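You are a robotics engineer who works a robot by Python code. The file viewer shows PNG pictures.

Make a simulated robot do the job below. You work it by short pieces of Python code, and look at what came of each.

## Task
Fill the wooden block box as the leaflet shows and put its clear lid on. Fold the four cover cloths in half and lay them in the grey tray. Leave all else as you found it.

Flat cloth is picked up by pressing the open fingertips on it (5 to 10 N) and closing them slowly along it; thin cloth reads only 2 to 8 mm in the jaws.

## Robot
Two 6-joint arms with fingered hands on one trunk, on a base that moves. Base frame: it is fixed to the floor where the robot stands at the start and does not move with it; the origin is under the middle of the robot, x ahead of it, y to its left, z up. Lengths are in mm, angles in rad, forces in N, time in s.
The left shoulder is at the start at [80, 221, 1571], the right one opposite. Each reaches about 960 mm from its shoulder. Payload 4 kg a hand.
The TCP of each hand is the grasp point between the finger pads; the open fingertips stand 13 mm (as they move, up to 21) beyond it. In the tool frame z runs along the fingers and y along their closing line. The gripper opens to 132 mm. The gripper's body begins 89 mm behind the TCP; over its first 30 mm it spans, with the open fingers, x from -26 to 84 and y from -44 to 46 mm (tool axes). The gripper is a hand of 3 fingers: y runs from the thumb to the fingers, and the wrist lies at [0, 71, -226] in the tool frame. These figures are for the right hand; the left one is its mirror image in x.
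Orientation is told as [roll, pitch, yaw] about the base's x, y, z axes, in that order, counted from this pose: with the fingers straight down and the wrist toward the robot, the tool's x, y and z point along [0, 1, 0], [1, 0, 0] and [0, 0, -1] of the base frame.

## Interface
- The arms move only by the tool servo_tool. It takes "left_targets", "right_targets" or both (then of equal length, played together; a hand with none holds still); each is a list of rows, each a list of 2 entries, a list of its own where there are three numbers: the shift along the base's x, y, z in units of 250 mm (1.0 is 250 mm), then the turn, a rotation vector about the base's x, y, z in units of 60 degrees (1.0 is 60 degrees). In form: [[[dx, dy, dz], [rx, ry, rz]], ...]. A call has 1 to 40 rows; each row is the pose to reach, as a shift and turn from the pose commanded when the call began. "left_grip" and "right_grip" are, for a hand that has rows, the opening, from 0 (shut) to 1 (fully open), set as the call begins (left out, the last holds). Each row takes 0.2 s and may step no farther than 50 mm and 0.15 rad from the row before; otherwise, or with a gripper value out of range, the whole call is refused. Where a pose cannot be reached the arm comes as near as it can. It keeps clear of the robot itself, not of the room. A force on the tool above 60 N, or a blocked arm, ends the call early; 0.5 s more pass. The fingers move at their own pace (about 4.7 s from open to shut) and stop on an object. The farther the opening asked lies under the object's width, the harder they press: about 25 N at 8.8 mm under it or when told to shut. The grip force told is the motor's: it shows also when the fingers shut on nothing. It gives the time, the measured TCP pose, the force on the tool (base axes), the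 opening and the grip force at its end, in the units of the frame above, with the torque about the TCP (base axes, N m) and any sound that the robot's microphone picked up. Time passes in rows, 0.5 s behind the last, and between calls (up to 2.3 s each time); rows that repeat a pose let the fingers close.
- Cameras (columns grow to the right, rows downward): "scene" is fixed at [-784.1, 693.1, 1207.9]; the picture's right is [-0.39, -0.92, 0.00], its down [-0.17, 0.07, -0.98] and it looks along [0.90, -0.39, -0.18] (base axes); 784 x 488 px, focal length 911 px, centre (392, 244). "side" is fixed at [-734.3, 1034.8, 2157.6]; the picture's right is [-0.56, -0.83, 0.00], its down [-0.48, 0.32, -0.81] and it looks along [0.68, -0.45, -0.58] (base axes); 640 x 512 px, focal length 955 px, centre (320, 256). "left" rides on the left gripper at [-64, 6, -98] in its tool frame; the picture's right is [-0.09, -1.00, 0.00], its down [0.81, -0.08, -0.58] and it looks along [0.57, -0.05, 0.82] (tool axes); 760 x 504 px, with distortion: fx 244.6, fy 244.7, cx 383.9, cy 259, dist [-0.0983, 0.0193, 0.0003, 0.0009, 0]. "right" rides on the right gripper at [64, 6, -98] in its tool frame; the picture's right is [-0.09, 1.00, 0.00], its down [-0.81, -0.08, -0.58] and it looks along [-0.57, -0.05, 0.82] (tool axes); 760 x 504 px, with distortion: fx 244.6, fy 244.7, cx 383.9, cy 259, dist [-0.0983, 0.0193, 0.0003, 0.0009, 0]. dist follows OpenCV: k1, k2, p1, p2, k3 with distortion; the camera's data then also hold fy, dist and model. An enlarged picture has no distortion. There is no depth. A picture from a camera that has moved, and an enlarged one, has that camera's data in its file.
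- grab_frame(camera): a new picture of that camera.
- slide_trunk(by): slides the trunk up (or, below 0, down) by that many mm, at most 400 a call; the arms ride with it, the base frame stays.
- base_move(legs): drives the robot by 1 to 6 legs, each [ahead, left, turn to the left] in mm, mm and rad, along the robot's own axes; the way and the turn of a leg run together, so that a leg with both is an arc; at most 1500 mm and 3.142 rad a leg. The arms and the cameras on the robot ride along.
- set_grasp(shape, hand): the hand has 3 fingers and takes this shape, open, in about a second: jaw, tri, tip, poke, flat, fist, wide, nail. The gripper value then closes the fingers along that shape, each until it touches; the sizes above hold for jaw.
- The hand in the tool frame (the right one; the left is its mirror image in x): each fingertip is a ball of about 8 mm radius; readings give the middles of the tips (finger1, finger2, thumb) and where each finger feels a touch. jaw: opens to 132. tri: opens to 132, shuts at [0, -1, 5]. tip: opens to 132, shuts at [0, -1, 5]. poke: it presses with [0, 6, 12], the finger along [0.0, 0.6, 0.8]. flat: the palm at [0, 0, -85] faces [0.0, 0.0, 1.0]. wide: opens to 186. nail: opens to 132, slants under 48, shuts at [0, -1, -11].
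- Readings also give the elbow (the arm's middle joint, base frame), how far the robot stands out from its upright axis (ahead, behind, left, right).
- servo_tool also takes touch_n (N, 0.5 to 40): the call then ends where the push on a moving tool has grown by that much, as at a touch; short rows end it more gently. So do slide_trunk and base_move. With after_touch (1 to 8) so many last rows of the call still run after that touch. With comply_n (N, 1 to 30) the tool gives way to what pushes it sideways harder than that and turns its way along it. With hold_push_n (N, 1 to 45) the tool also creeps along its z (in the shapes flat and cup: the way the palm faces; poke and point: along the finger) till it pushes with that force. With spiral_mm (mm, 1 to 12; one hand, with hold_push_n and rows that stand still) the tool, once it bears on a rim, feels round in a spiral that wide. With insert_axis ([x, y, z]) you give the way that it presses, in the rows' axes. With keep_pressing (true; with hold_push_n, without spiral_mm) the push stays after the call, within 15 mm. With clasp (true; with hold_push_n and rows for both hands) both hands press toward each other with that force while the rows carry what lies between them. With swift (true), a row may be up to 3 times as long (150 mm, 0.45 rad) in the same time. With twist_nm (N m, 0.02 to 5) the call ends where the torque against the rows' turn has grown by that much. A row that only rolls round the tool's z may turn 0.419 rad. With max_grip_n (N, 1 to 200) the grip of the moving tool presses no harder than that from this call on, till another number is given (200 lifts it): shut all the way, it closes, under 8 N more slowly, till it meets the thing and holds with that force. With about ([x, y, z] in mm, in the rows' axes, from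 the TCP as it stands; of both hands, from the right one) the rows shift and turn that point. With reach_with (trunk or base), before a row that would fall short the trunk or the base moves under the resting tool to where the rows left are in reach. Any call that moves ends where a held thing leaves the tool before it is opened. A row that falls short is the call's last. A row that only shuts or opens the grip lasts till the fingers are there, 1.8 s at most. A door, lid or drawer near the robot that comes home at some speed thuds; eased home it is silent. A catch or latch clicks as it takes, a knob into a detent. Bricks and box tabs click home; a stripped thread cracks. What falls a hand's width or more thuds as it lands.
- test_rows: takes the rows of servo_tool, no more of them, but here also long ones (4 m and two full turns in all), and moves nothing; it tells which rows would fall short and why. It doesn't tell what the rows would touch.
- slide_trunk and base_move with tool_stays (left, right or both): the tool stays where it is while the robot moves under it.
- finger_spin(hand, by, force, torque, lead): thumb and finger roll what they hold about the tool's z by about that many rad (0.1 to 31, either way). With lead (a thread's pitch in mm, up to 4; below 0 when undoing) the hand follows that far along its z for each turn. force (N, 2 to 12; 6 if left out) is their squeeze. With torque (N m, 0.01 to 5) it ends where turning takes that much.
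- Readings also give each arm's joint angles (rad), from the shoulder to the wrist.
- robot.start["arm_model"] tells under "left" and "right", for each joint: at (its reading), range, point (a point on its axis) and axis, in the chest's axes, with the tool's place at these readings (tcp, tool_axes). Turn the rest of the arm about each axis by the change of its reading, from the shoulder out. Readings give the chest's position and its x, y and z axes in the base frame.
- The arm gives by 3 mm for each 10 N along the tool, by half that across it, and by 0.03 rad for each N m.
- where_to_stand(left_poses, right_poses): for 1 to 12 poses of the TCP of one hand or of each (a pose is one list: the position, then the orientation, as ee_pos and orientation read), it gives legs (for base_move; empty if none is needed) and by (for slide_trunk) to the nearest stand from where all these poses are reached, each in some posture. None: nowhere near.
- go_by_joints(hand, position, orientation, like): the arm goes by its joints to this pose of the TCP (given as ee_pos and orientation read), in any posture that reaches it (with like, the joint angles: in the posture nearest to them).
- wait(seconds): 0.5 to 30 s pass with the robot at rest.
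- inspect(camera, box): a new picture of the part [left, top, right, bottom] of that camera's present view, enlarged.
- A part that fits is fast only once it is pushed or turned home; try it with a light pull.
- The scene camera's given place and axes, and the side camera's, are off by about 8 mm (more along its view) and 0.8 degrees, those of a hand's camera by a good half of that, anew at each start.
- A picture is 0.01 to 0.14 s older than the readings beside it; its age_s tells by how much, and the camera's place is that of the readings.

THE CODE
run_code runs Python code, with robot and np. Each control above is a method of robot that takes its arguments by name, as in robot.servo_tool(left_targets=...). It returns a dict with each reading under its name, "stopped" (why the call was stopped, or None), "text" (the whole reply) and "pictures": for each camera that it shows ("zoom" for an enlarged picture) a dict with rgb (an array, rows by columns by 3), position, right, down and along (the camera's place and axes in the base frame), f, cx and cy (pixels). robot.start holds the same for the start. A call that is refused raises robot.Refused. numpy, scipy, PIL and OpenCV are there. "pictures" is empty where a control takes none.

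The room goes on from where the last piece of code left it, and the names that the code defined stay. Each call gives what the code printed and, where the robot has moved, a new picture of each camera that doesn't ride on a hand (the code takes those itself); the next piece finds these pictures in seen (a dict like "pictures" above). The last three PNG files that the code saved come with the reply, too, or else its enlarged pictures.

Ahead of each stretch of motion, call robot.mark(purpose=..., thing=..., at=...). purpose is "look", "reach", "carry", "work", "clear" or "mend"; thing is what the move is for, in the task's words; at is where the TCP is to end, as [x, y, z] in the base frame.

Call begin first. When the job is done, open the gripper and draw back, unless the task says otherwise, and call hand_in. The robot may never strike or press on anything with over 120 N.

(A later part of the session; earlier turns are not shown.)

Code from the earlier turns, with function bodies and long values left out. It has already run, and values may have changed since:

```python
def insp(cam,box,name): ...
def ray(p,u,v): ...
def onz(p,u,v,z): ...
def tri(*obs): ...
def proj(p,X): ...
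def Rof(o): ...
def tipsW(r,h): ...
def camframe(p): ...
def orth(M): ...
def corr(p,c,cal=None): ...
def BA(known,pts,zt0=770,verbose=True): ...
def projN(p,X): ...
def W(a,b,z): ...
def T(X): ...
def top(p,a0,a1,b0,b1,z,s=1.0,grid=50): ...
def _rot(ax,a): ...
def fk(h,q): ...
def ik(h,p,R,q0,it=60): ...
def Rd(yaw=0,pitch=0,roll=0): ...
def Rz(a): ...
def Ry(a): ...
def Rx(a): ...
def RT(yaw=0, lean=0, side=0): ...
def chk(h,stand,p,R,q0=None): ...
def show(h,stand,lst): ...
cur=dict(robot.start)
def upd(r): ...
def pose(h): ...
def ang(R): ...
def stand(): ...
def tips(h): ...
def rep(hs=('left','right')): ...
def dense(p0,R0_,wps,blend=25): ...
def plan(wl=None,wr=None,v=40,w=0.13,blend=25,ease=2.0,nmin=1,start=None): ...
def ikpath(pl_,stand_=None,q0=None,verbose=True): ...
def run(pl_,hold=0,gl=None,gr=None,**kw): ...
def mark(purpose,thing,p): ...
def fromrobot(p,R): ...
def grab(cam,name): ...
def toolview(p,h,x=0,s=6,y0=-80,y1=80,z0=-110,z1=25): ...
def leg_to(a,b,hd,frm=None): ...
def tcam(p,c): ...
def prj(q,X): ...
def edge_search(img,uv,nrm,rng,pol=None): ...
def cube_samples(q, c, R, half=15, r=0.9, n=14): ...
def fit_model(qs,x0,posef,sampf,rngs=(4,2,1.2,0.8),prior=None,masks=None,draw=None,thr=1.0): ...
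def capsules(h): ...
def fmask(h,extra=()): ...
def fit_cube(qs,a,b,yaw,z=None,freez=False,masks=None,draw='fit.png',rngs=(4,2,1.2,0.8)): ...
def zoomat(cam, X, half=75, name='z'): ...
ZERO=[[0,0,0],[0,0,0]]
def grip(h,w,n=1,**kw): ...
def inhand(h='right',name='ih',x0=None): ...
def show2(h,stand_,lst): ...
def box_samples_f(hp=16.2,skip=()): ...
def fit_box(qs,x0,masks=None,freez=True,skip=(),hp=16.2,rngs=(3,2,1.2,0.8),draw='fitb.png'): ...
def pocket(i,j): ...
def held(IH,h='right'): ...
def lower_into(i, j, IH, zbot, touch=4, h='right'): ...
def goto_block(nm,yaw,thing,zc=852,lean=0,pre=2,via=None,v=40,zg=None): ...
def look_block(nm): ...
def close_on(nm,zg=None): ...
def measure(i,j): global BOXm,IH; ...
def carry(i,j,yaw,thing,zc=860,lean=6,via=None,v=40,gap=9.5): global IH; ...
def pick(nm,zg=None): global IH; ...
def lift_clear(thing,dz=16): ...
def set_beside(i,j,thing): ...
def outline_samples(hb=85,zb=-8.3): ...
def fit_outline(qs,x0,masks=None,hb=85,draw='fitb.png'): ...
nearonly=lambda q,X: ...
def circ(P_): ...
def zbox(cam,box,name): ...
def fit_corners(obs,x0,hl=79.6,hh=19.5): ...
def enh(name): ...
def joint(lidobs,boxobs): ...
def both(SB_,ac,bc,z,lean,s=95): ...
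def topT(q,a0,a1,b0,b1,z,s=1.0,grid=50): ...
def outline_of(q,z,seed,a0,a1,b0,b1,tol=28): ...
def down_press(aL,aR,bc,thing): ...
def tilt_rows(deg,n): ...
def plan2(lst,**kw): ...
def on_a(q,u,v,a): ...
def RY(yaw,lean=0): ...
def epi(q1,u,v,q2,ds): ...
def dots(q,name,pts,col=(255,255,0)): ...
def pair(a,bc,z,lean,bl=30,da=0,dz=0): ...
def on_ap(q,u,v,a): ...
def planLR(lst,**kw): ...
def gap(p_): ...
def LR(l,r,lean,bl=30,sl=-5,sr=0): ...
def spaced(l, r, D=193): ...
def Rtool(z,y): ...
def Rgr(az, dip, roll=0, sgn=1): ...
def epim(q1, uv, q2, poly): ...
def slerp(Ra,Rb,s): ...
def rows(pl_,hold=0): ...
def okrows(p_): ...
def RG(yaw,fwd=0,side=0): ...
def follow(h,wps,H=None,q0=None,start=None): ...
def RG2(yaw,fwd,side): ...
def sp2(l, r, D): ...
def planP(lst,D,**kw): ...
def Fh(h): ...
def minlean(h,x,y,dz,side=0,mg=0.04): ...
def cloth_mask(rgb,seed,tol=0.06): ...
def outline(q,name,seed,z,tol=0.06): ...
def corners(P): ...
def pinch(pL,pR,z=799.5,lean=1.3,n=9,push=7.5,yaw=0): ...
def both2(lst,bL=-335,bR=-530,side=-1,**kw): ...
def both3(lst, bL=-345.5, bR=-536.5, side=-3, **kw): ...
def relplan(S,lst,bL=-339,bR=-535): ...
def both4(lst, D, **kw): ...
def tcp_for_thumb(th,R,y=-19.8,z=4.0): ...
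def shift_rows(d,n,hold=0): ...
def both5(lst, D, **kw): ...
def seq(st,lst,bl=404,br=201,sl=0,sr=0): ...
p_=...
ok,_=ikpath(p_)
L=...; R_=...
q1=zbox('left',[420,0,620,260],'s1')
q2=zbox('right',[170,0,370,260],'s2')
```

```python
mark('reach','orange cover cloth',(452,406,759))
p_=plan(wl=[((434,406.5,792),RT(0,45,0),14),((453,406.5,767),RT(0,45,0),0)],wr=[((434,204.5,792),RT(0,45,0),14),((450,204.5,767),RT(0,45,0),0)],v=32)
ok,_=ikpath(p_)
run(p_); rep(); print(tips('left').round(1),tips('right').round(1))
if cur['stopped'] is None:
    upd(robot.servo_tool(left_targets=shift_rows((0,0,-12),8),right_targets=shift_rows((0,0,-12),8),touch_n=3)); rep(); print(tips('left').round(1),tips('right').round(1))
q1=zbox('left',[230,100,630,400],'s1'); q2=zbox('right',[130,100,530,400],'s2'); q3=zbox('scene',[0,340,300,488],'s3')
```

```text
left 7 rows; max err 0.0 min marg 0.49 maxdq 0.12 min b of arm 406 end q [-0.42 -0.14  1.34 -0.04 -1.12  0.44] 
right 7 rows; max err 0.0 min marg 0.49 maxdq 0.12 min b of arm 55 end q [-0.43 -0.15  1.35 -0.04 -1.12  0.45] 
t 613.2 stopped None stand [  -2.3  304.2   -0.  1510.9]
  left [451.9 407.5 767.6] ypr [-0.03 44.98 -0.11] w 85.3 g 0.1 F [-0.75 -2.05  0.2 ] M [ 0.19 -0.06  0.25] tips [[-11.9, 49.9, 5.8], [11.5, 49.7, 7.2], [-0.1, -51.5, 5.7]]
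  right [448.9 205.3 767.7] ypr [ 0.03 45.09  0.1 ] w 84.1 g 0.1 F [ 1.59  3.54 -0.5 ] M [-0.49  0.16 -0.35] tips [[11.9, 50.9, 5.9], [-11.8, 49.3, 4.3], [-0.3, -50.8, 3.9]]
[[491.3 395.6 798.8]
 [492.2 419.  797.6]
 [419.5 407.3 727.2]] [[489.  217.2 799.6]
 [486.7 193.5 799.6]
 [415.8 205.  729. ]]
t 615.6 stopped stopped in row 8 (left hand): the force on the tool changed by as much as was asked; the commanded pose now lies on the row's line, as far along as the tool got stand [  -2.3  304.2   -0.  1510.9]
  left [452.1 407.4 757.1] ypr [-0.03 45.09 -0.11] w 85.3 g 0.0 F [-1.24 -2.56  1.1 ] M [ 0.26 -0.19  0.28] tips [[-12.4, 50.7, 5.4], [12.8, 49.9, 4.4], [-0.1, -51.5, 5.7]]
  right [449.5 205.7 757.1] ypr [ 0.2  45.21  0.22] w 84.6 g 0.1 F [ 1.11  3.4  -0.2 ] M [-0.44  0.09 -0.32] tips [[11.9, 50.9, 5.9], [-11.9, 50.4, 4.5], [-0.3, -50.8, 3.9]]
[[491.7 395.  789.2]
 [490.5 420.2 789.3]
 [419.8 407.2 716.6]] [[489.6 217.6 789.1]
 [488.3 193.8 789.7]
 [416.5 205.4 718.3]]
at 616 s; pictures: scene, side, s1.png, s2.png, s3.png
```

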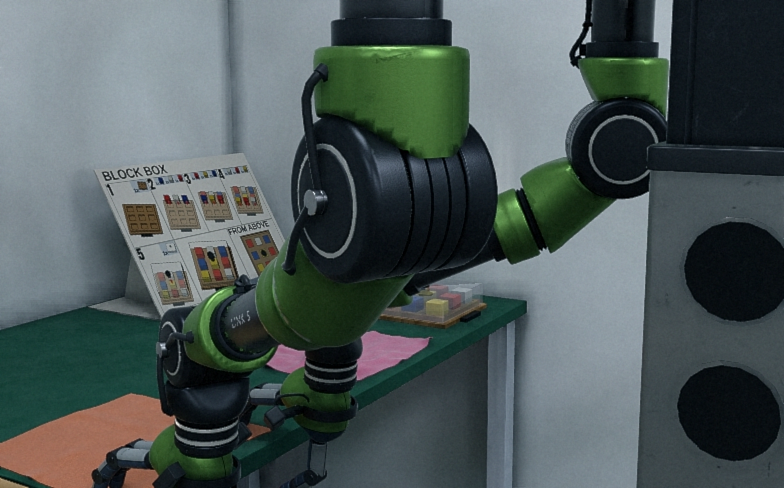

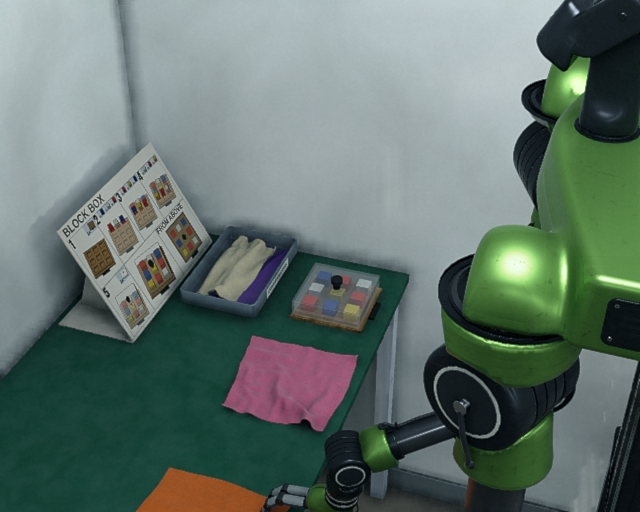

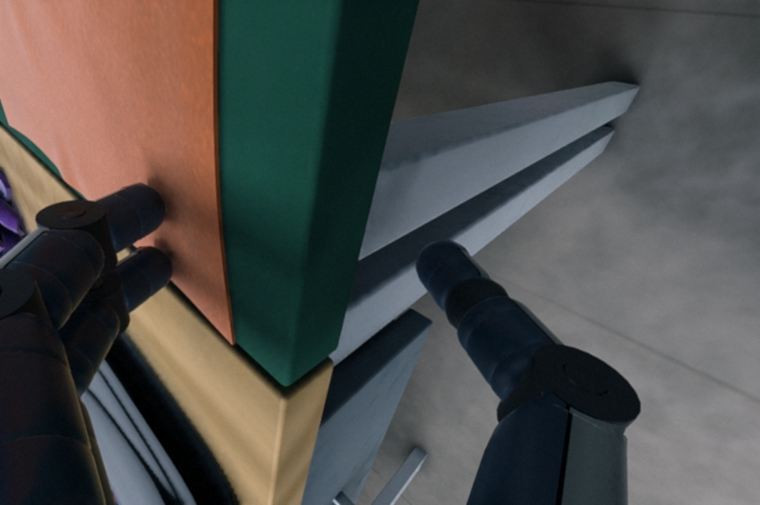

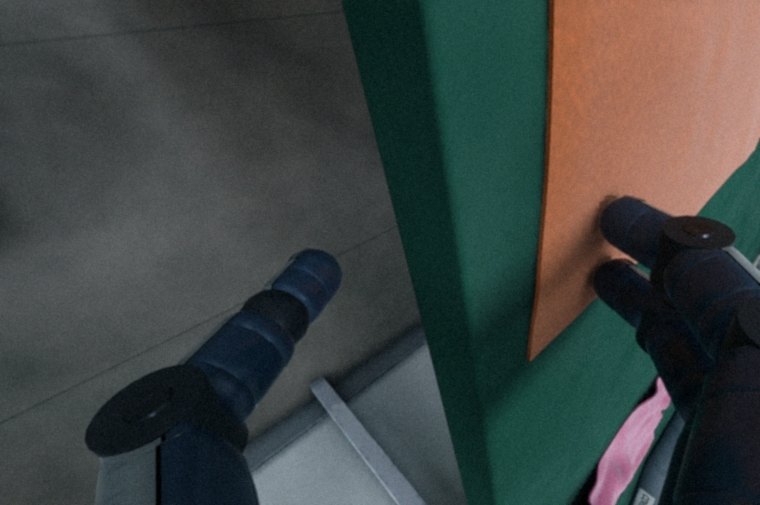

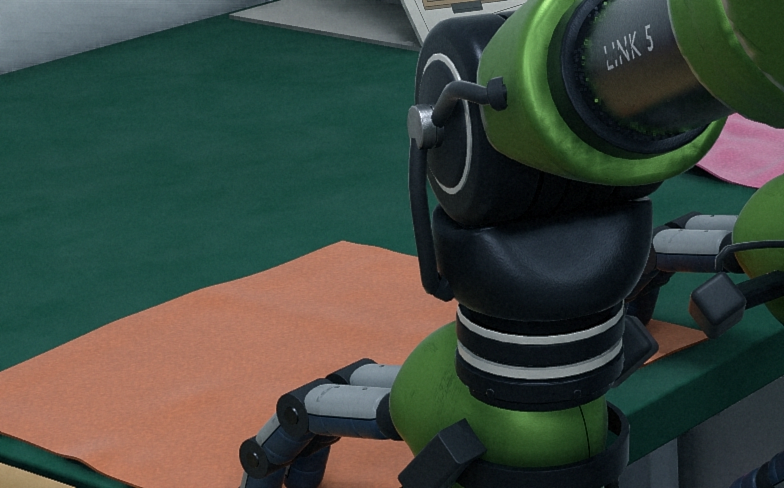

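```python
mark('work','orange cover cloth',(395,406,755))
pl,Rl=pose('left'); pr,Rr=pose('right')
p_=plan(wl=[(pl+[0,0,-2],Rl,0),(pl+[-57,0,-2],Rl,0)],wr=[(pr+[0,0,-2.8],Rr,0),(pr+[-55,0,-2.8],Rr,0)],v=9)
p_['left']=[(pl+[0,0,-2],Rl)]+p_['left']; p_['right']=[(pr+[0,0,-2.8],Rr)]+p_['right']
p_['left']=[(np.array([p[0],p[1],pl[2]-2]),R) for p,R in p_['left']]; p_['right']=[(np.array([p[0],p[1],pr[2]-2.8]),R) for p,R in p_['right']]
run(p_); rep(); print(tips('left').round(1),tips('right').round(1))
q1=zbox('left',[230,60,630,360],'s1'); q2=zbox('right',[130,60,530,360],'s2'); q3=zbox('scene',[0,340,340,488],'s3')
```

```text
t 618.3 stopped None stand [  -2.3  304.2   -0.  1510.9]
  left [397.1 406.9 756. ] ypr [-0.03 45.21 -0.11] w 85.4 g 0.0 F [ 1.85 -2.21  4.  ] M [ 0.28 -0.14  0.3 ] tips [[-11.9, 49.5, 5.4], [11.9, 51.5, 5.1], [-0.1, -51.5, 5.7]]
  right [395.3 205.8 755.5] ypr [ 0.03 45.21  0.1 ] w 83.4 g 0.0 F [4.2  2.88 2.  ] M [-0.42  0.17 -0.31] tips [[12.7, 49.2, 4.1], [-11.7, 49.1, 5.3], [-0.3, -50.8, 3.9]]
[[435.8 395.1 787.3]
 [437.  418.9 788.9]
 [364.9 406.8 715.4]] [[432.8 218.5 787.5]
 [433.6 194.1 786.6]
 [362.2 205.6 716.7]]
at 618 s; pictures: scene, side, s1.png, s2.png, s3.png
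```

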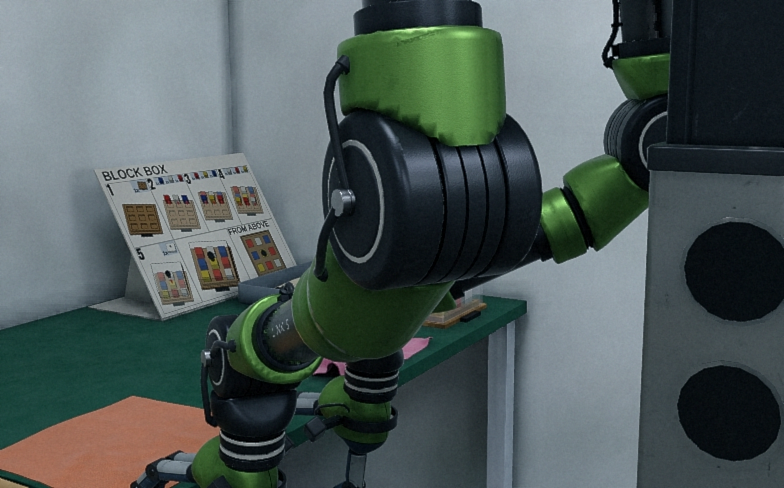

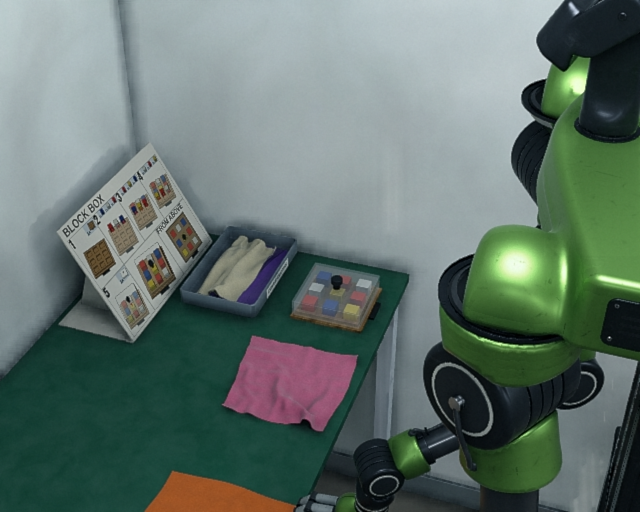

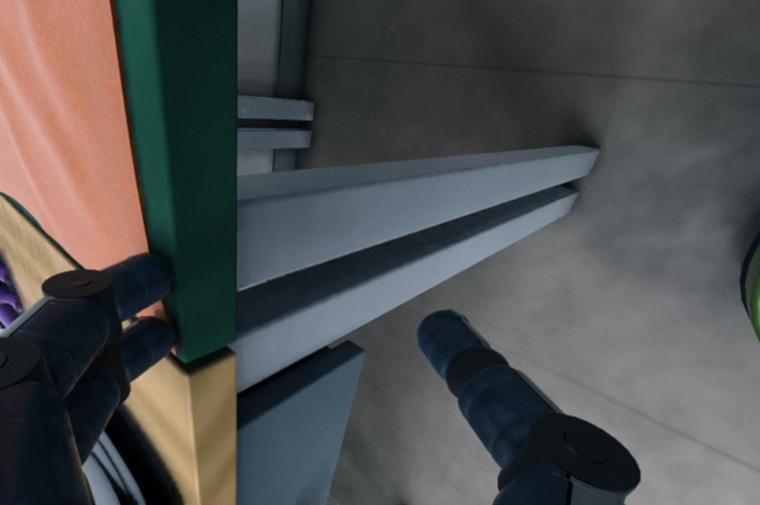

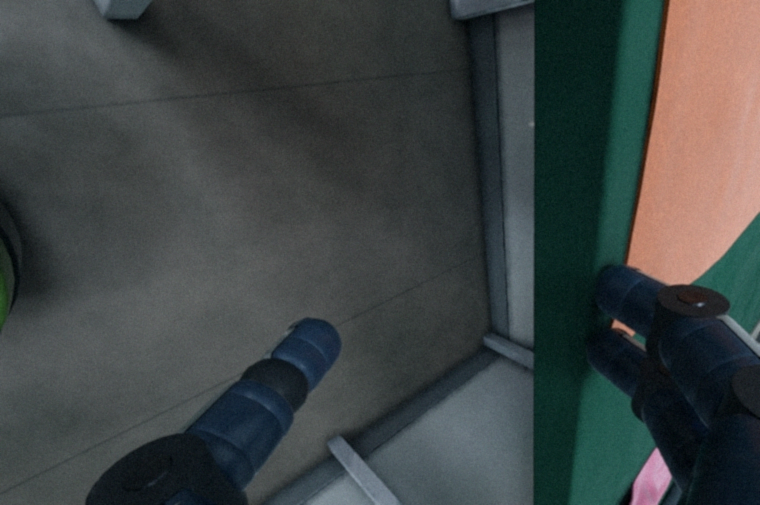

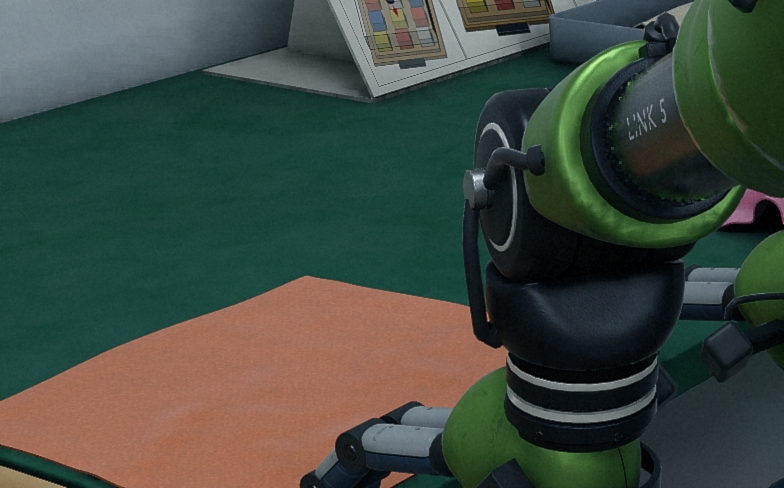

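```python
mark('mend','orange cover cloth',(463,403,757))
pl,Rl=pose('left'); pr,Rr=pose('right')
p_=plan(wl=[((399,406,768),RT(0,45,0),5),((463,403,768),RT(0,45,0),5),((463,403,758.5),RT(0,45,0),0)],wr=[((397,206,768),RT(0,45,0),5),((463,209,768),RT(0,45,0),5),((463,209,758.5),RT(0,45,0),0)],v=18)
run(p_); rep()
mark('work','orange cover cloth',(443,403,755))
r_=[ZERO]*5+shift_rows((-20,0,0),9)
try:
    upd(robot.servo_tool(left_targets=r_,right_targets=r_,hold_push_n=8,insert_axis=[0,0,-1]))
except robot.Refused as e: print('refused',e)
rep(); print(tips('left').round(1),tips('right').round(1))
q1=zbox('left',[230,60,630,360],'s1'); q2=zbox('right',[130,60,530,360],'s2'); q3=zbox('scene',[0,340,340,488],'s3')
```

```text
t 621.0 stopped None stand [  -2.3  304.2   -0.  1510.9]
  left [460.9 403.5 757.8] ypr [ 0.13 44.98  0.01] w 85.2 g 0.0 F [-0.9  -1.57  1.  ] M [ 0.17 -0.07  0.25] tips [[-11.6, 50.5, 5.3], [11.5, 49.8, 5.3], [-0.1, -51.5, 5.7]]
  right [462. 208. 757.] ypr [ 0.2  45.09  0.22] w 84.7 g 0.0 F [ 1.54  3.82 -0.5 ] M [-0.52  0.08 -0.34] tips [[11.4, 49.6, 5.2], [-11.9, 50.1, 5.2], [-0.3, -50.8, 3.9]]
t 624.5 stopped None stand [  -2.2  304.2   -0.  1511. ]
  left [445.5 401.9 754.8] ypr [ 0.12 45.78 -0.12] w 85.7 g 0.0 F [ 5.79 -1.74  8.8 ] M [ 0.23 -0.24  0.25] tips [[-11.5, 50.4, 5.2], [12.1, 52.0, 5.1], [-0.1, -51.5, 5.7]]
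  right [446.6 209.3 754.7] ypr [ 0.13 45.61  0.01] w 86.2 g 0.0 F [8.71 3.31 9.4 ] M [-0.46 -0.07 -0.3 ] tips [[11.5, 50.7, 4.6], [-11.1, 51.1, 6.2], [-0.3, -50.8, 3.9]]
[[484.4 390.6 787.3]
 [485.4 414.2 788.5]
 [413.7 401.6 713.9]] [[485.4 220.9 787.7]
 [486.8 198.3 786.9]
 [413.9 208.9 715.7]]
at 624 s; pictures: scene, side, s1.png, s2.png, s3.png
```

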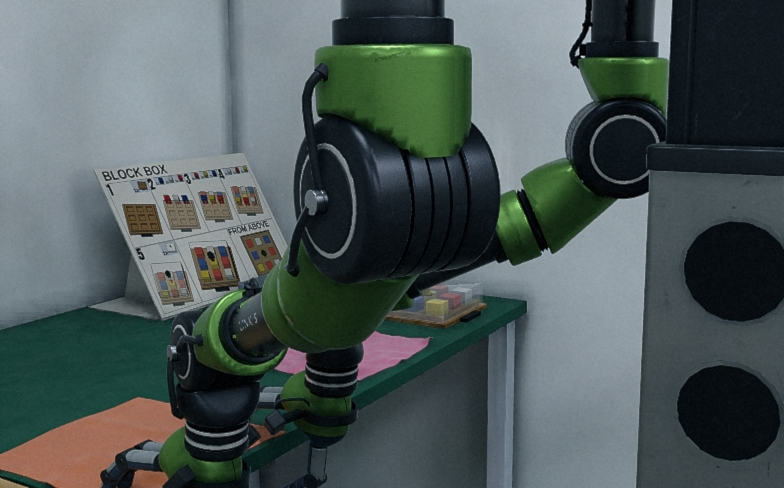

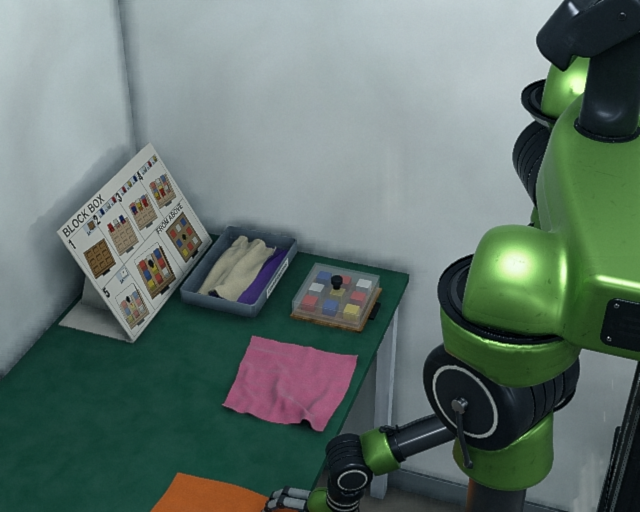

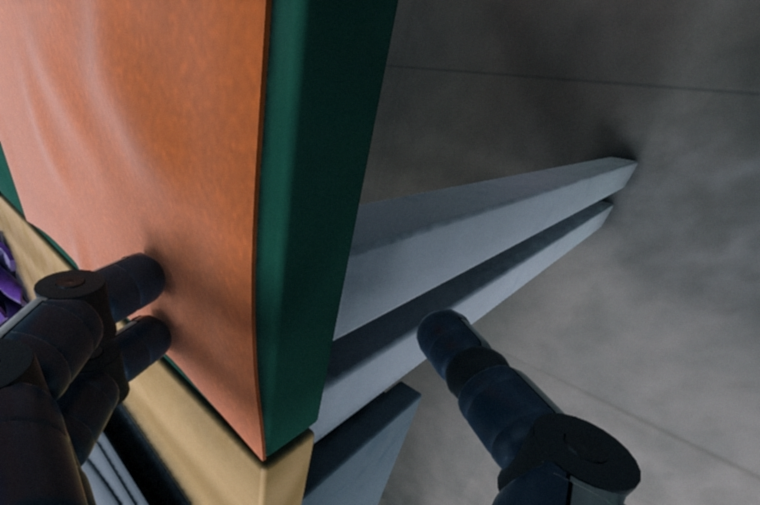

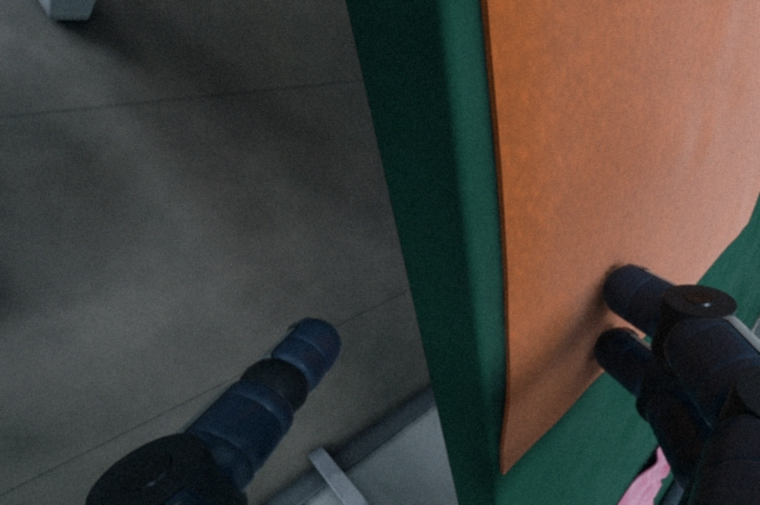

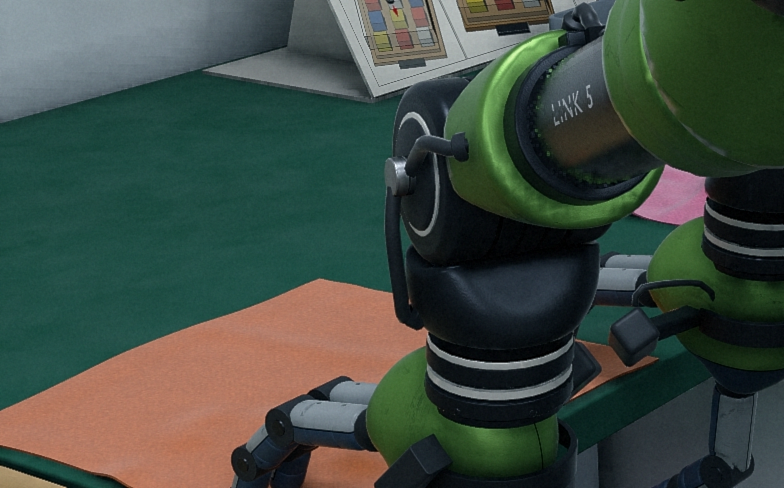

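```python
mark('work','orange cover cloth',(409,402,755))
r_=shift_rows((-37,0,0),15)
upd(robot.servo_tool(left_targets=r_,right_targets=r_,hold_push_n=8,insert_axis=[0,0,-1]))
rep(); print(tips('left').round(1),tips('right').round(1))
q1=zbox('left',[230,60,630,360],'s1'); q2=zbox('right',[130,60,530,360],'s2'); q3=zbox('scene',[150,380,380,488],'s3')
```

```text
t 628.1 stopped None stand [  -2.3  304.2   -0.  1511. ]
  left [407.8 402.  756.3] ypr [-0.15 45.61 -0.27] w 85.1 g 0.0 F [ 5.01 -2.29  7.3 ] M [ 0.24 -0.22  0.23] tips [[-11.6, 50.0, 5.1], [12.1, 50.0, 5.9], [-0.1, -51.5, 5.7]]
  right [409.1 209.2 755.9] ypr [-0.04 45.38 -0.11] w 85.7 g 0.1 F [7.39 3.53 7.  ] M [-0.49 -0.06 -0.35] tips [[11.9, 50.5, 6.5], [-12.0, 50.7, 5.1], [-0.3, -50.8, 3.9]]
[[446.4 390.4 788.5]
 [447.  414.1 787.9]
 [375.8 401.9 715.5]] [[449.2 221.1 787.3]
 [448.3 197.2 788.4]
 [376.1 208.8 717. ]]
at 628 s; pictures: scene, side, s1.png, s2.png, s3.png
```

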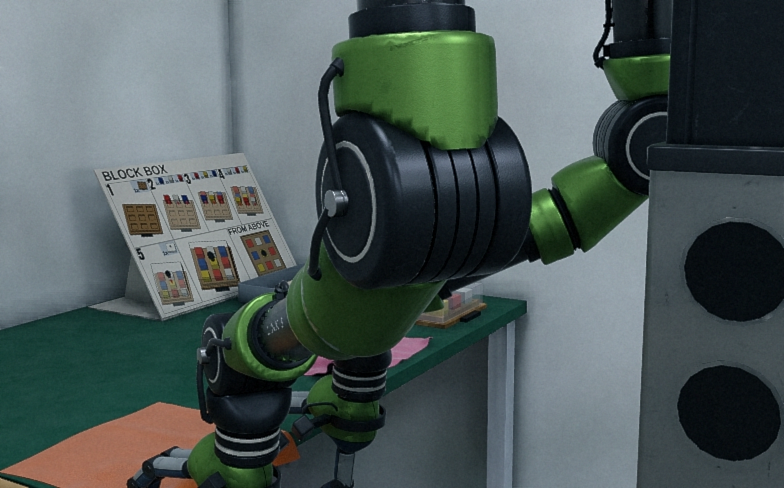

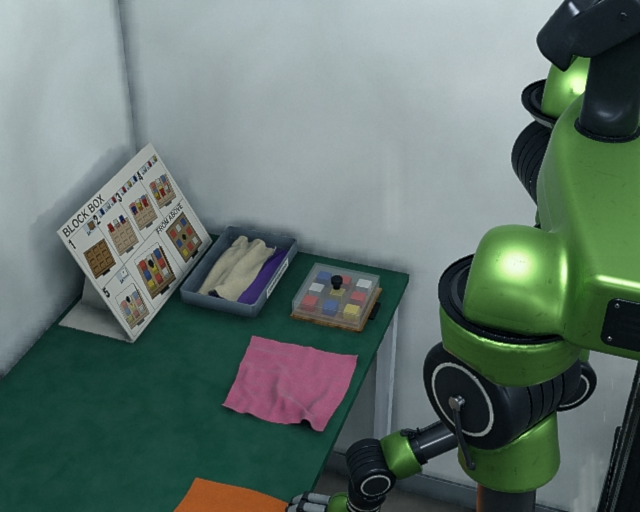

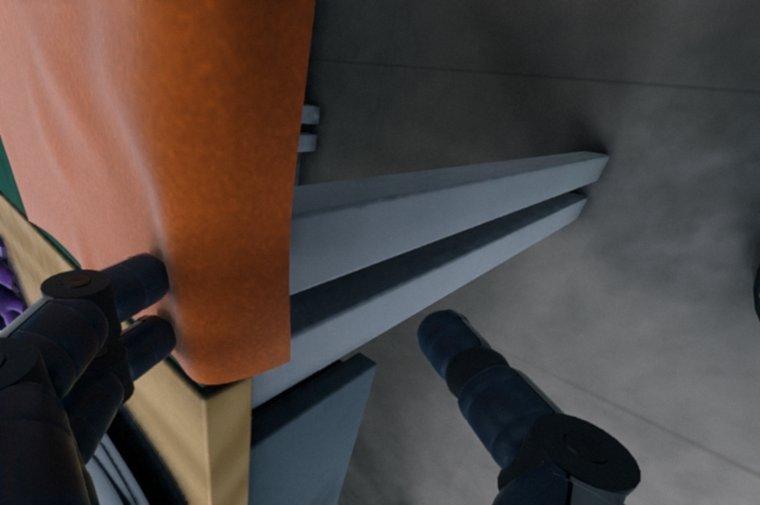

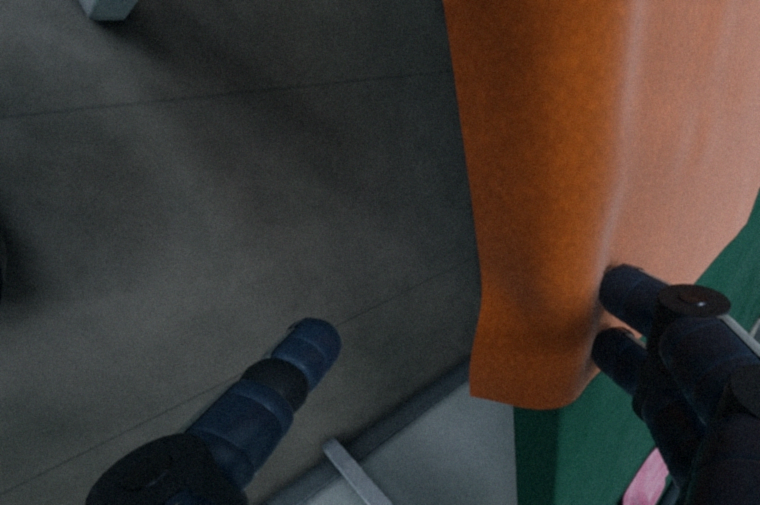

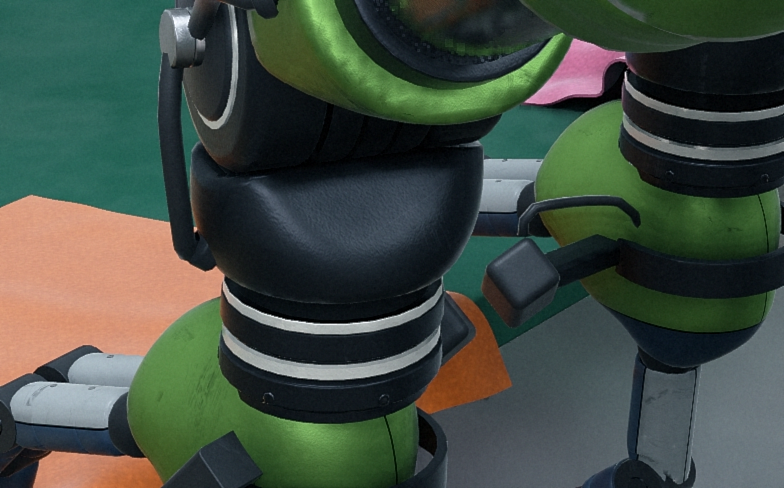

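```python
print(tri((q2,469,396),(q3,511,386)))
def onb(q,u,v,b):
    p0=onz(q,u,v,700.); p1=onz(q,u,v,800.); s=(b-p0[1])/(p1[1]-p0[1]); return p0+(p1-p0)*s
def ona(q,u,v,a):
    p0=onz(q,u,v,700.); p1=onz(q,u,v,800.); s=(a-p0[0])/(p1[0]-p0[0]); return p0+(p1-p0)*s
for b in (424,428,432): print('L',b,onb(q1,290,361,b).round(1),onb(q1,250,378,b).round(1),onb(q1,215,385,b).round(1),onb(q1,185,375,b).round(1))
for b in (181,185,189): print('R',b,onb(q2,469,396,b).round(1),onb(q2,515,406,b).round(1),onb(q2,555,409,b).round(1),onb(q2,578,398,b).round(1))
for z in (745,755,765): print(z,'L',[onz(q1,*uv,z).round() for uv in [(290,300),(293,200),(315,5)]],'R',[onz(q2,*uv,z).round() for uv in [(482,290),(468,170),(443,5)]])
```

```text
(array([401.71, 195.26, 761.98]), [1.4, 1.4])
L 424 [415.9 424.  749.4] [417.7 424.  767.7] [422.3 424.  779.5] [433.1 424.  784.8]
L 428 [419.3 428.  745.7] [421.1 428.  764.9] [426.  428.  777.2] [437.2 428.  782.7]
L 432 [422.6 432.  742.1] [424.6 432.  762. ] [429.6 432.  774.8] [441.3 432.  780.6]
R 181 [409.3 181.  751.9] [416.5 181.  768.2] [424.4 181.  779.8] [434.  181.  782.9]
R 185 [406.7 185.  755.1] [413.6 185.  770.7] [421.2 185.  781.8] [430.4 185.  784.8]
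R 189 [404.2 189.  758.3] [410.8 189.  773.2] [418.  189.  783.8] [426.8 189.  786.7]
745 L [array([423., 402., 745.]), array([426., 366., 745.]), array([425., 319., 745.])] R [array([427., 216., 745.]), array([426., 256., 745.]), array([422., 291., 745.])]
755 L [array([414., 394., 755.]), array([417., 363., 755.]), array([415., 321., 755.])] R [array([418., 223., 755.]), array([416., 258., 755.]), array([413., 290., 755.])]
765 L [array([404., 386., 765.]), array([407., 359., 765.]), array([405., 323., 765.])] R [array([408., 231., 765.]), array([407., 261., 765.]), array([404., 288., 765.])]
at 628 s; pictures: none, as the robot has not moved
```

```python
print('leg',onb(q1,292,217,385).round(),onb(q1,292,292,421).round())
def onplane_tool(h,q,u,v,x=0.):
    p,R=pose(h); o,d=ray(q,u,v); o=R.T@(o-p); d=R.T@d; return o+d*(x-o[0])/d[0]
print('thumb pts',[onplane_tool('left',q1,*uv).round() for uv in [(443,336),(476,372),(520,425),(590,470)]])
TT={h:np.array(cur[h+'_fingertips'])[2] for h in ('left','right')}
def thumbwp(h,b,lst):
    return [(np.array([a,b,z])-RT(0,l,0)@TT[h],RT(0,l,0),bl) for a,z,l,bl in lst]
wl=thumbwp('left',402,[(378,724,48,4),(405,727,62,8),(431,731,70,2),(429,741,70,3),(420,748,70,3),(409,757,70,3),(402,773,70,0)])
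wr=thumbwp('right',209,[(378,725,48,4),(405,729,62,8),(431,734,70,2),(428,745,70,3),(418,752,70,3),(408,760,70,3),(401,774,70,0)])
p_=plan(wl=wl,wr=wr,v=9,w=0.06)
ok,_=ikpath(p_)
for p,R in p_['left']: print((p+R@TT['left']).round(),(p+R@np.array([0,50,5])).round(),end=' | ')
```

```text
leg [457. 385. 714.] [453. 421. 714.]
thumb pts [array([  0., -51.,   4.]), array([  0., -55., -15.]), array([  0., -58., -36.]), array([  0., -69., -48.])]
left 16 rows; max err 0.0 min marg 0.78 maxdq 0.08 min b of arm 402 end q [-0.7  -0.37  1.5  -0.48 -0.77  0.98] 
right 16 rows; max err 0.0 min marg 0.79 maxdq 0.08 min b of arm 20 end q [-0.71 -0.37  1.49 -0.48 -0.77  0.99] 
[376. 402. 717.] [446. 402. 791.] | [378. 402. 723.] [446. 402. 799.] | [384. 402. 724.] [447. 402. 804.] | [390. 402. 725.] [449. 402. 808.] | [396. 402. 726.] [450. 402. 812.] | [403. 402. 726.] [452. 402. 816.] | [412. 402. 728.] [456. 402. 820.] | [423. 402. 730.] [461. 402. 824.] | [431. 402. 733.] [465. 402. 829.] | [428. 402. 741.] [463. 402. 837.] | [422. 402. 746.] [456. 402. 842.] | [416. 402. 751.] [450. 402. 847.] | [409. 402. 757.] [443. 402. 853.] | [405. 402. 765.] [440. 402. 861.] | [403. 402. 771.] [437. 402. 867.] | [402. 402. 773.] [436. 402. 869.] |
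at 628 s; pictures: none, as the robot has not moved
```

```python
mark('reach','orange cover cloth',(408,402,824))
wl=thumbwp('left',402,[(378,724,48,4),(405,726,65,8),(432,731,76,2),(430,741,76,3),(420,748,76,3),(409,757,76,3),(402,773,76,0)])
wr=thumbwp('right',209,[(378,725,48,4),(405,728,65,8),(432,734,76,2),(429,745,76,3),(418,752,76,3),(408,760,76,3),(401,774,76,0)])
p_=plan(wl=wl,wr=wr,v=9,w=0.07)
ok,_=ikpath(p_)
if ok:
    run(p_); rep(); print(tips('left').round(1),tips('right').round(1))
    q1=zbox('left',[280,100,680,400],'s1'); q2=zbox('right',[80,100,480,400],'s2'); q3=zbox('scene',[100,380,380,488],'s3')
```

```text
left 17 rows; max err 0.0 min marg 0.78 maxdq 0.14 min b of arm 402 end q [-0.77 -0.37  1.43 -0.68 -0.7   1.22] 
right 17 rows; max err 0.0 min marg 0.78 maxdq 0.13 min b of arm 14 end q [-0.78 -0.37  1.43 -0.69 -0.7   1.23] 
t 632.1 stopped None stand [  -2.3  304.2   -0.  1510.9]
  left [404.9 403.4 820.6] ypr [ 1.39 75.11  1.24] w 85.0 g 0.2 F [-0.73 -3.55 -1.3 ] M [ 0.09 -0.18  0.56] tips [[-11.6, 50.0, 5.1], [12.3, 50.9, 5.5], [-0.1, -51.5, 5.7]]
  right [405.  208.2 820.3] ypr [-0.91 75.57 -0.91] w 84.8 g 0.1 F [ 3.46  5.27 -1.8 ] M [-0.36 -0.06 -0.81] tips [[11.6, 50.1, 4.7], [-12.0, 50.7, 5.1], [-0.3, -50.8, 3.9]]
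[[422.8 392.  867.6]
 [423.2 415.9 868.4]
 [397.2 403.1 769.4]] [[422.1 219.7 867.6]
 [422.5 196.1 868.1]
 [396.1 207.9 770.1]]
at 632 s; pictures: scene, side, s1.png, s2.png, s3.png
```

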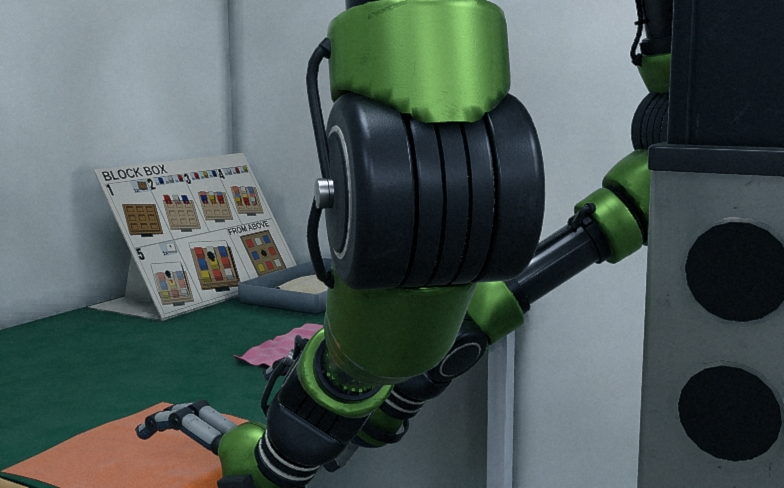

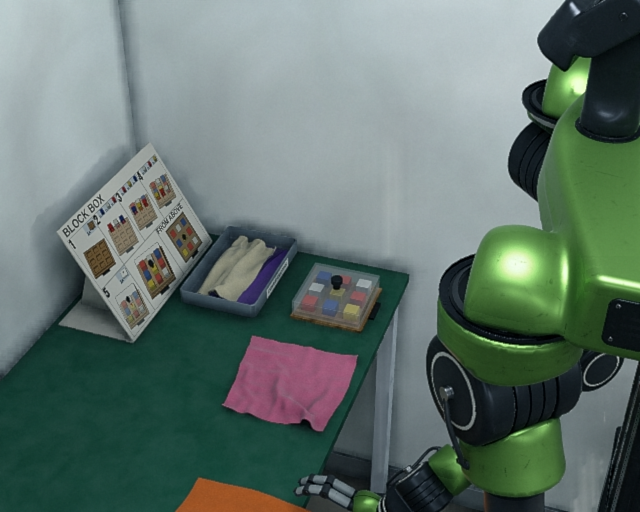

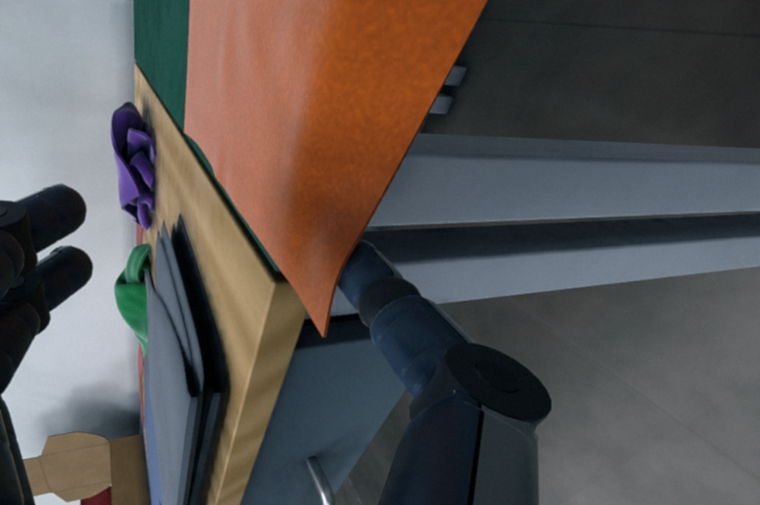

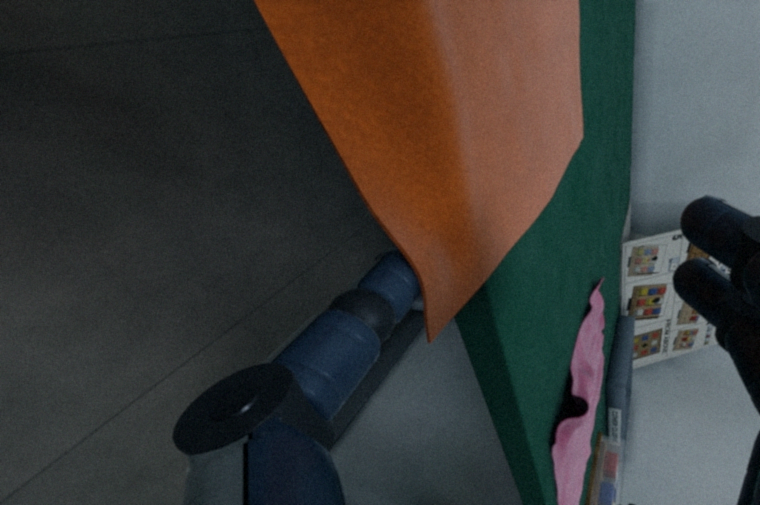

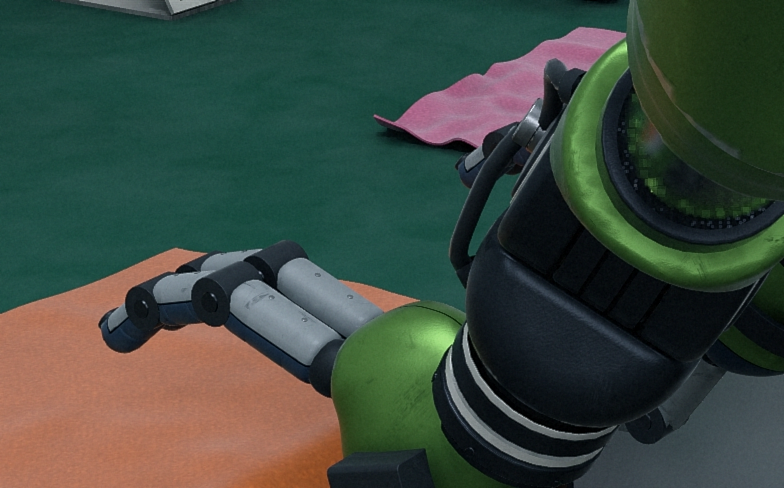

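```python
q1=zbox('left',[420,200,520,310],'s1'); q2=zbox('right',[250,200,350,310],'s2'); enh('s1'); enh('s2')
print(np.round(prj(q1,tips('left')[2])),np.round(prj(q2,tips('right')[2])))
```

```text
[416. 258.] [293. 286.]
at 632 s; pictures: s1.png, s2.png
```

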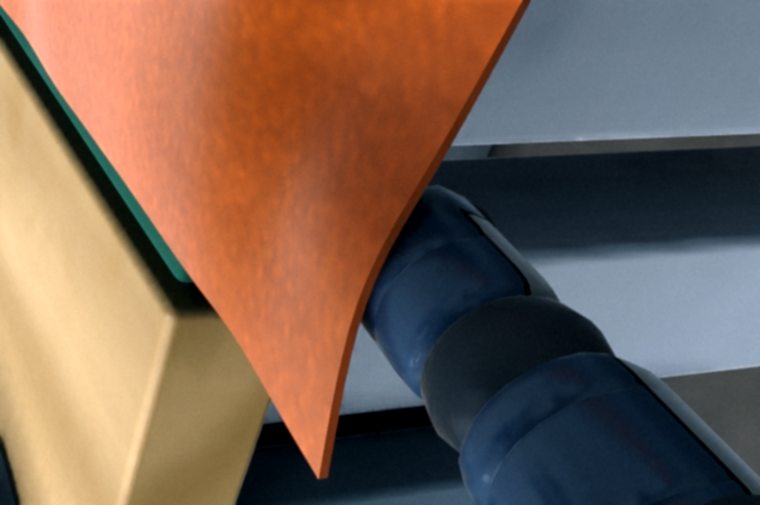

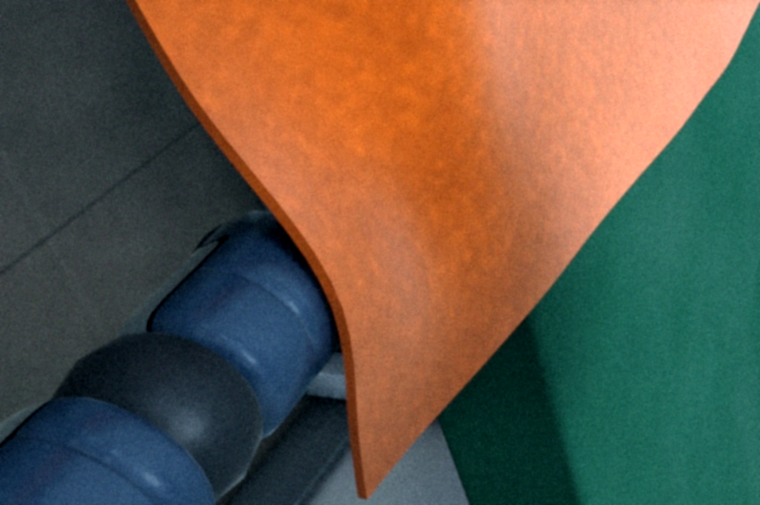

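```python
print([onb(q1,*uv,403).round(1) for uv in [(385,255),(370,290),(400,225)]],[onb(q2,*uv,208).round(1) for uv in [(310,265),(325,290),(338,320)]])
mark('reach','orange cover cloth',(423,403,828))
pl,Rl=pose('left'); pr,Rr=pose('right')
p_=plan(wl=[(pl+[3,0,6],Rl,3),(pl+[18,0,9],Rl,0)],wr=[(pr+[3,0,6],Rr,3),(pr+[18.5,0,9],Rr,0)],v=5)
run(p_); rep(); print(tips('left').round(1),tips('right').round(1))
q1=zbox('left',[400,170,540,330],'s1'); q2=zbox('right',[230,170,370,330],'s2'); enh('s1'); enh('s2')
```

```text
[array([398.1, 403. , 773.1]), array([391.9, 403. , 778.9]), array([403.9, 403. , 767.4])] [array([400. , 208. , 769.8]), array([395.8, 208. , 774.5]), array([391.1, 208. , 779.3])]
t 634.2 stopped None stand [  -2.3  304.2   -0.  1510.9]
  left [422.7 403.9 830. ] ypr [ 2.03 75.11  1.91] w 85.0 g 0.1 F [-0.8  -3.99 -1.  ] M [ 0.1  -0.15  0.62] tips [[-11.6, 50.0, 5.1], [12.3, 50.9, 5.5], [-0.1, -51.5, 5.7]]
  right [423.5 208.2 829.2] ypr [-0.91 75.57 -0.91] w 84.8 g 0.1 F [ 3.34  5.61 -1.3 ] M [-0.39  0.   -0.88] tips [[11.6, 50.1, 4.7], [-12.0, 50.7, 5.1], [-0.3, -50.8, 3.9]]
[[440.6 392.5 877. ]
 [441.  416.4 877.8]
 [415.  403.7 778.8]] [[440.6 219.7 876.5]
 [441.1 196.1 877. ]
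 [414.6 207.9 779. ]]
at 634 s; pictures: scene, side, s1.png, s2.png
```

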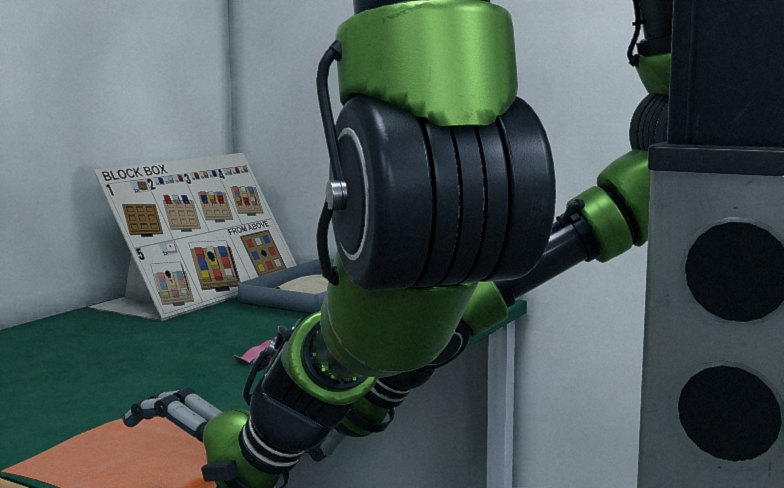

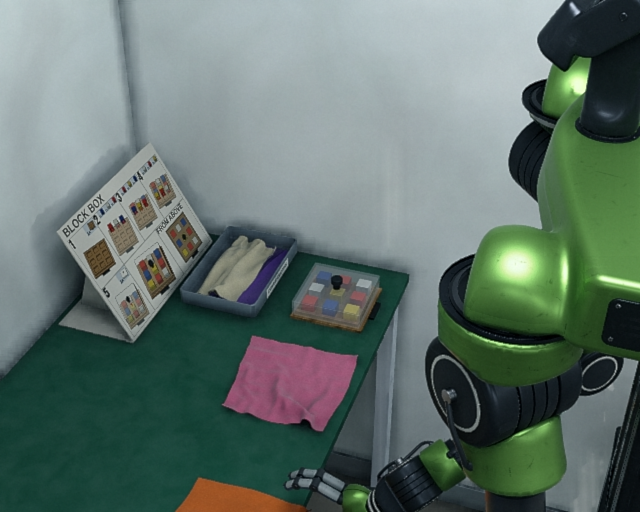

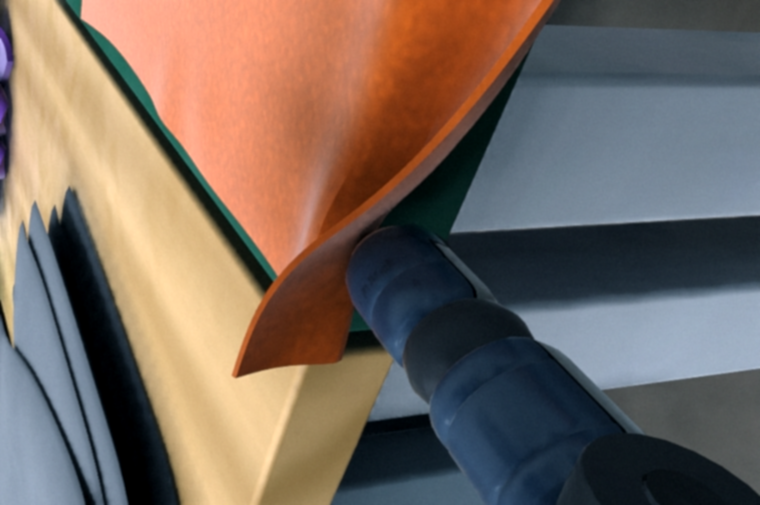

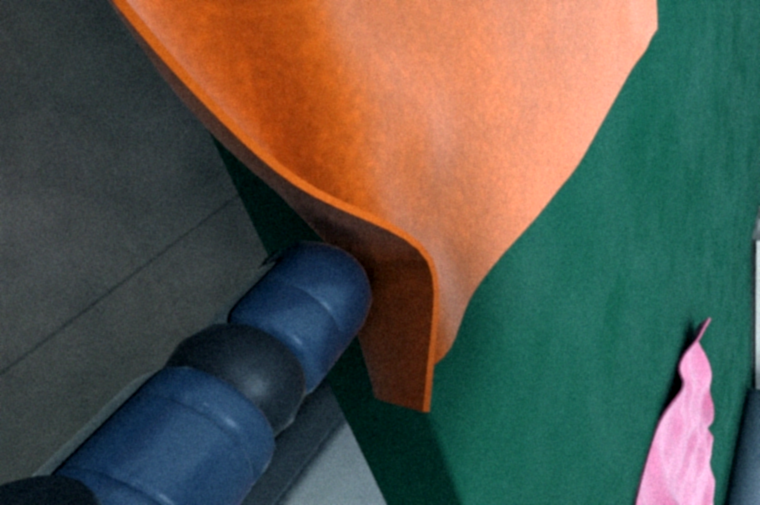

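```python
for b in (420,425): print('L',b,[onb(q1,*uv,b).round(1) for uv in [(235,375),(290,366),(342,360),(352,310),(272,282)]])
for b in (186,191): print('R',b,[onb(q2,*uv,b).round(1) for uv in [(429,410),(376,400),(360,340),(437,362),(470,297)]])
print('L edge at thumb b',[onb(q1,*uv,403.7).round(1) for uv in [(270,285),(300,252),(340,220),(380,190)]])
print('R edge at thumb b',[onb(q2,*uv,208).round(1) for uv in [(435,280),(420,245),(380,220),(330,195)]])
sc=zbox('side',[250,460,400,512],'s3')
```

```text
L 420 [array([411. , 420. , 808.2]), array([411.7, 420. , 797.2]), array([411.7, 420. , 786.7]), array([425.1, 420. , 776.8]), array([436.1, 420. , 789.2])]
L 425 [array([415.9, 425. , 805. ]), array([416.6, 425. , 793.4]), array([416.6, 425. , 782.3]), array([430.8, 425. , 771.7]), array([442.5, 425. , 784.9])]
R 186 [array([411.4, 186. , 793.8]), array([412. , 186. , 782.7]), array([426.8, 186. , 769.9]), array([423.3, 186. , 789.1]), array([443.6, 186. , 786.3])]
R 191 [array([407.2, 191. , 797.5]), array([407.7, 191. , 787. ]), array([421.7, 191. , 775. ]), array([418.4, 191. , 793.1]), array([437.5, 191. , 790.5])]
L edge at thumb b [array([414.6, 403.7, 803.9]), array([423.3, 403.7, 793.9]), array([433. , 403.7, 780.3]), array([443.6, 403.7, 764.7])]
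R edge at thumb b [array([420.6, 208. , 796.3]), array([430.4, 208. , 788.1]), array([437.6, 208. , 775.4]), array([445.6, 208. , 758.7])]
at 634 s; pictures: s3.png
```

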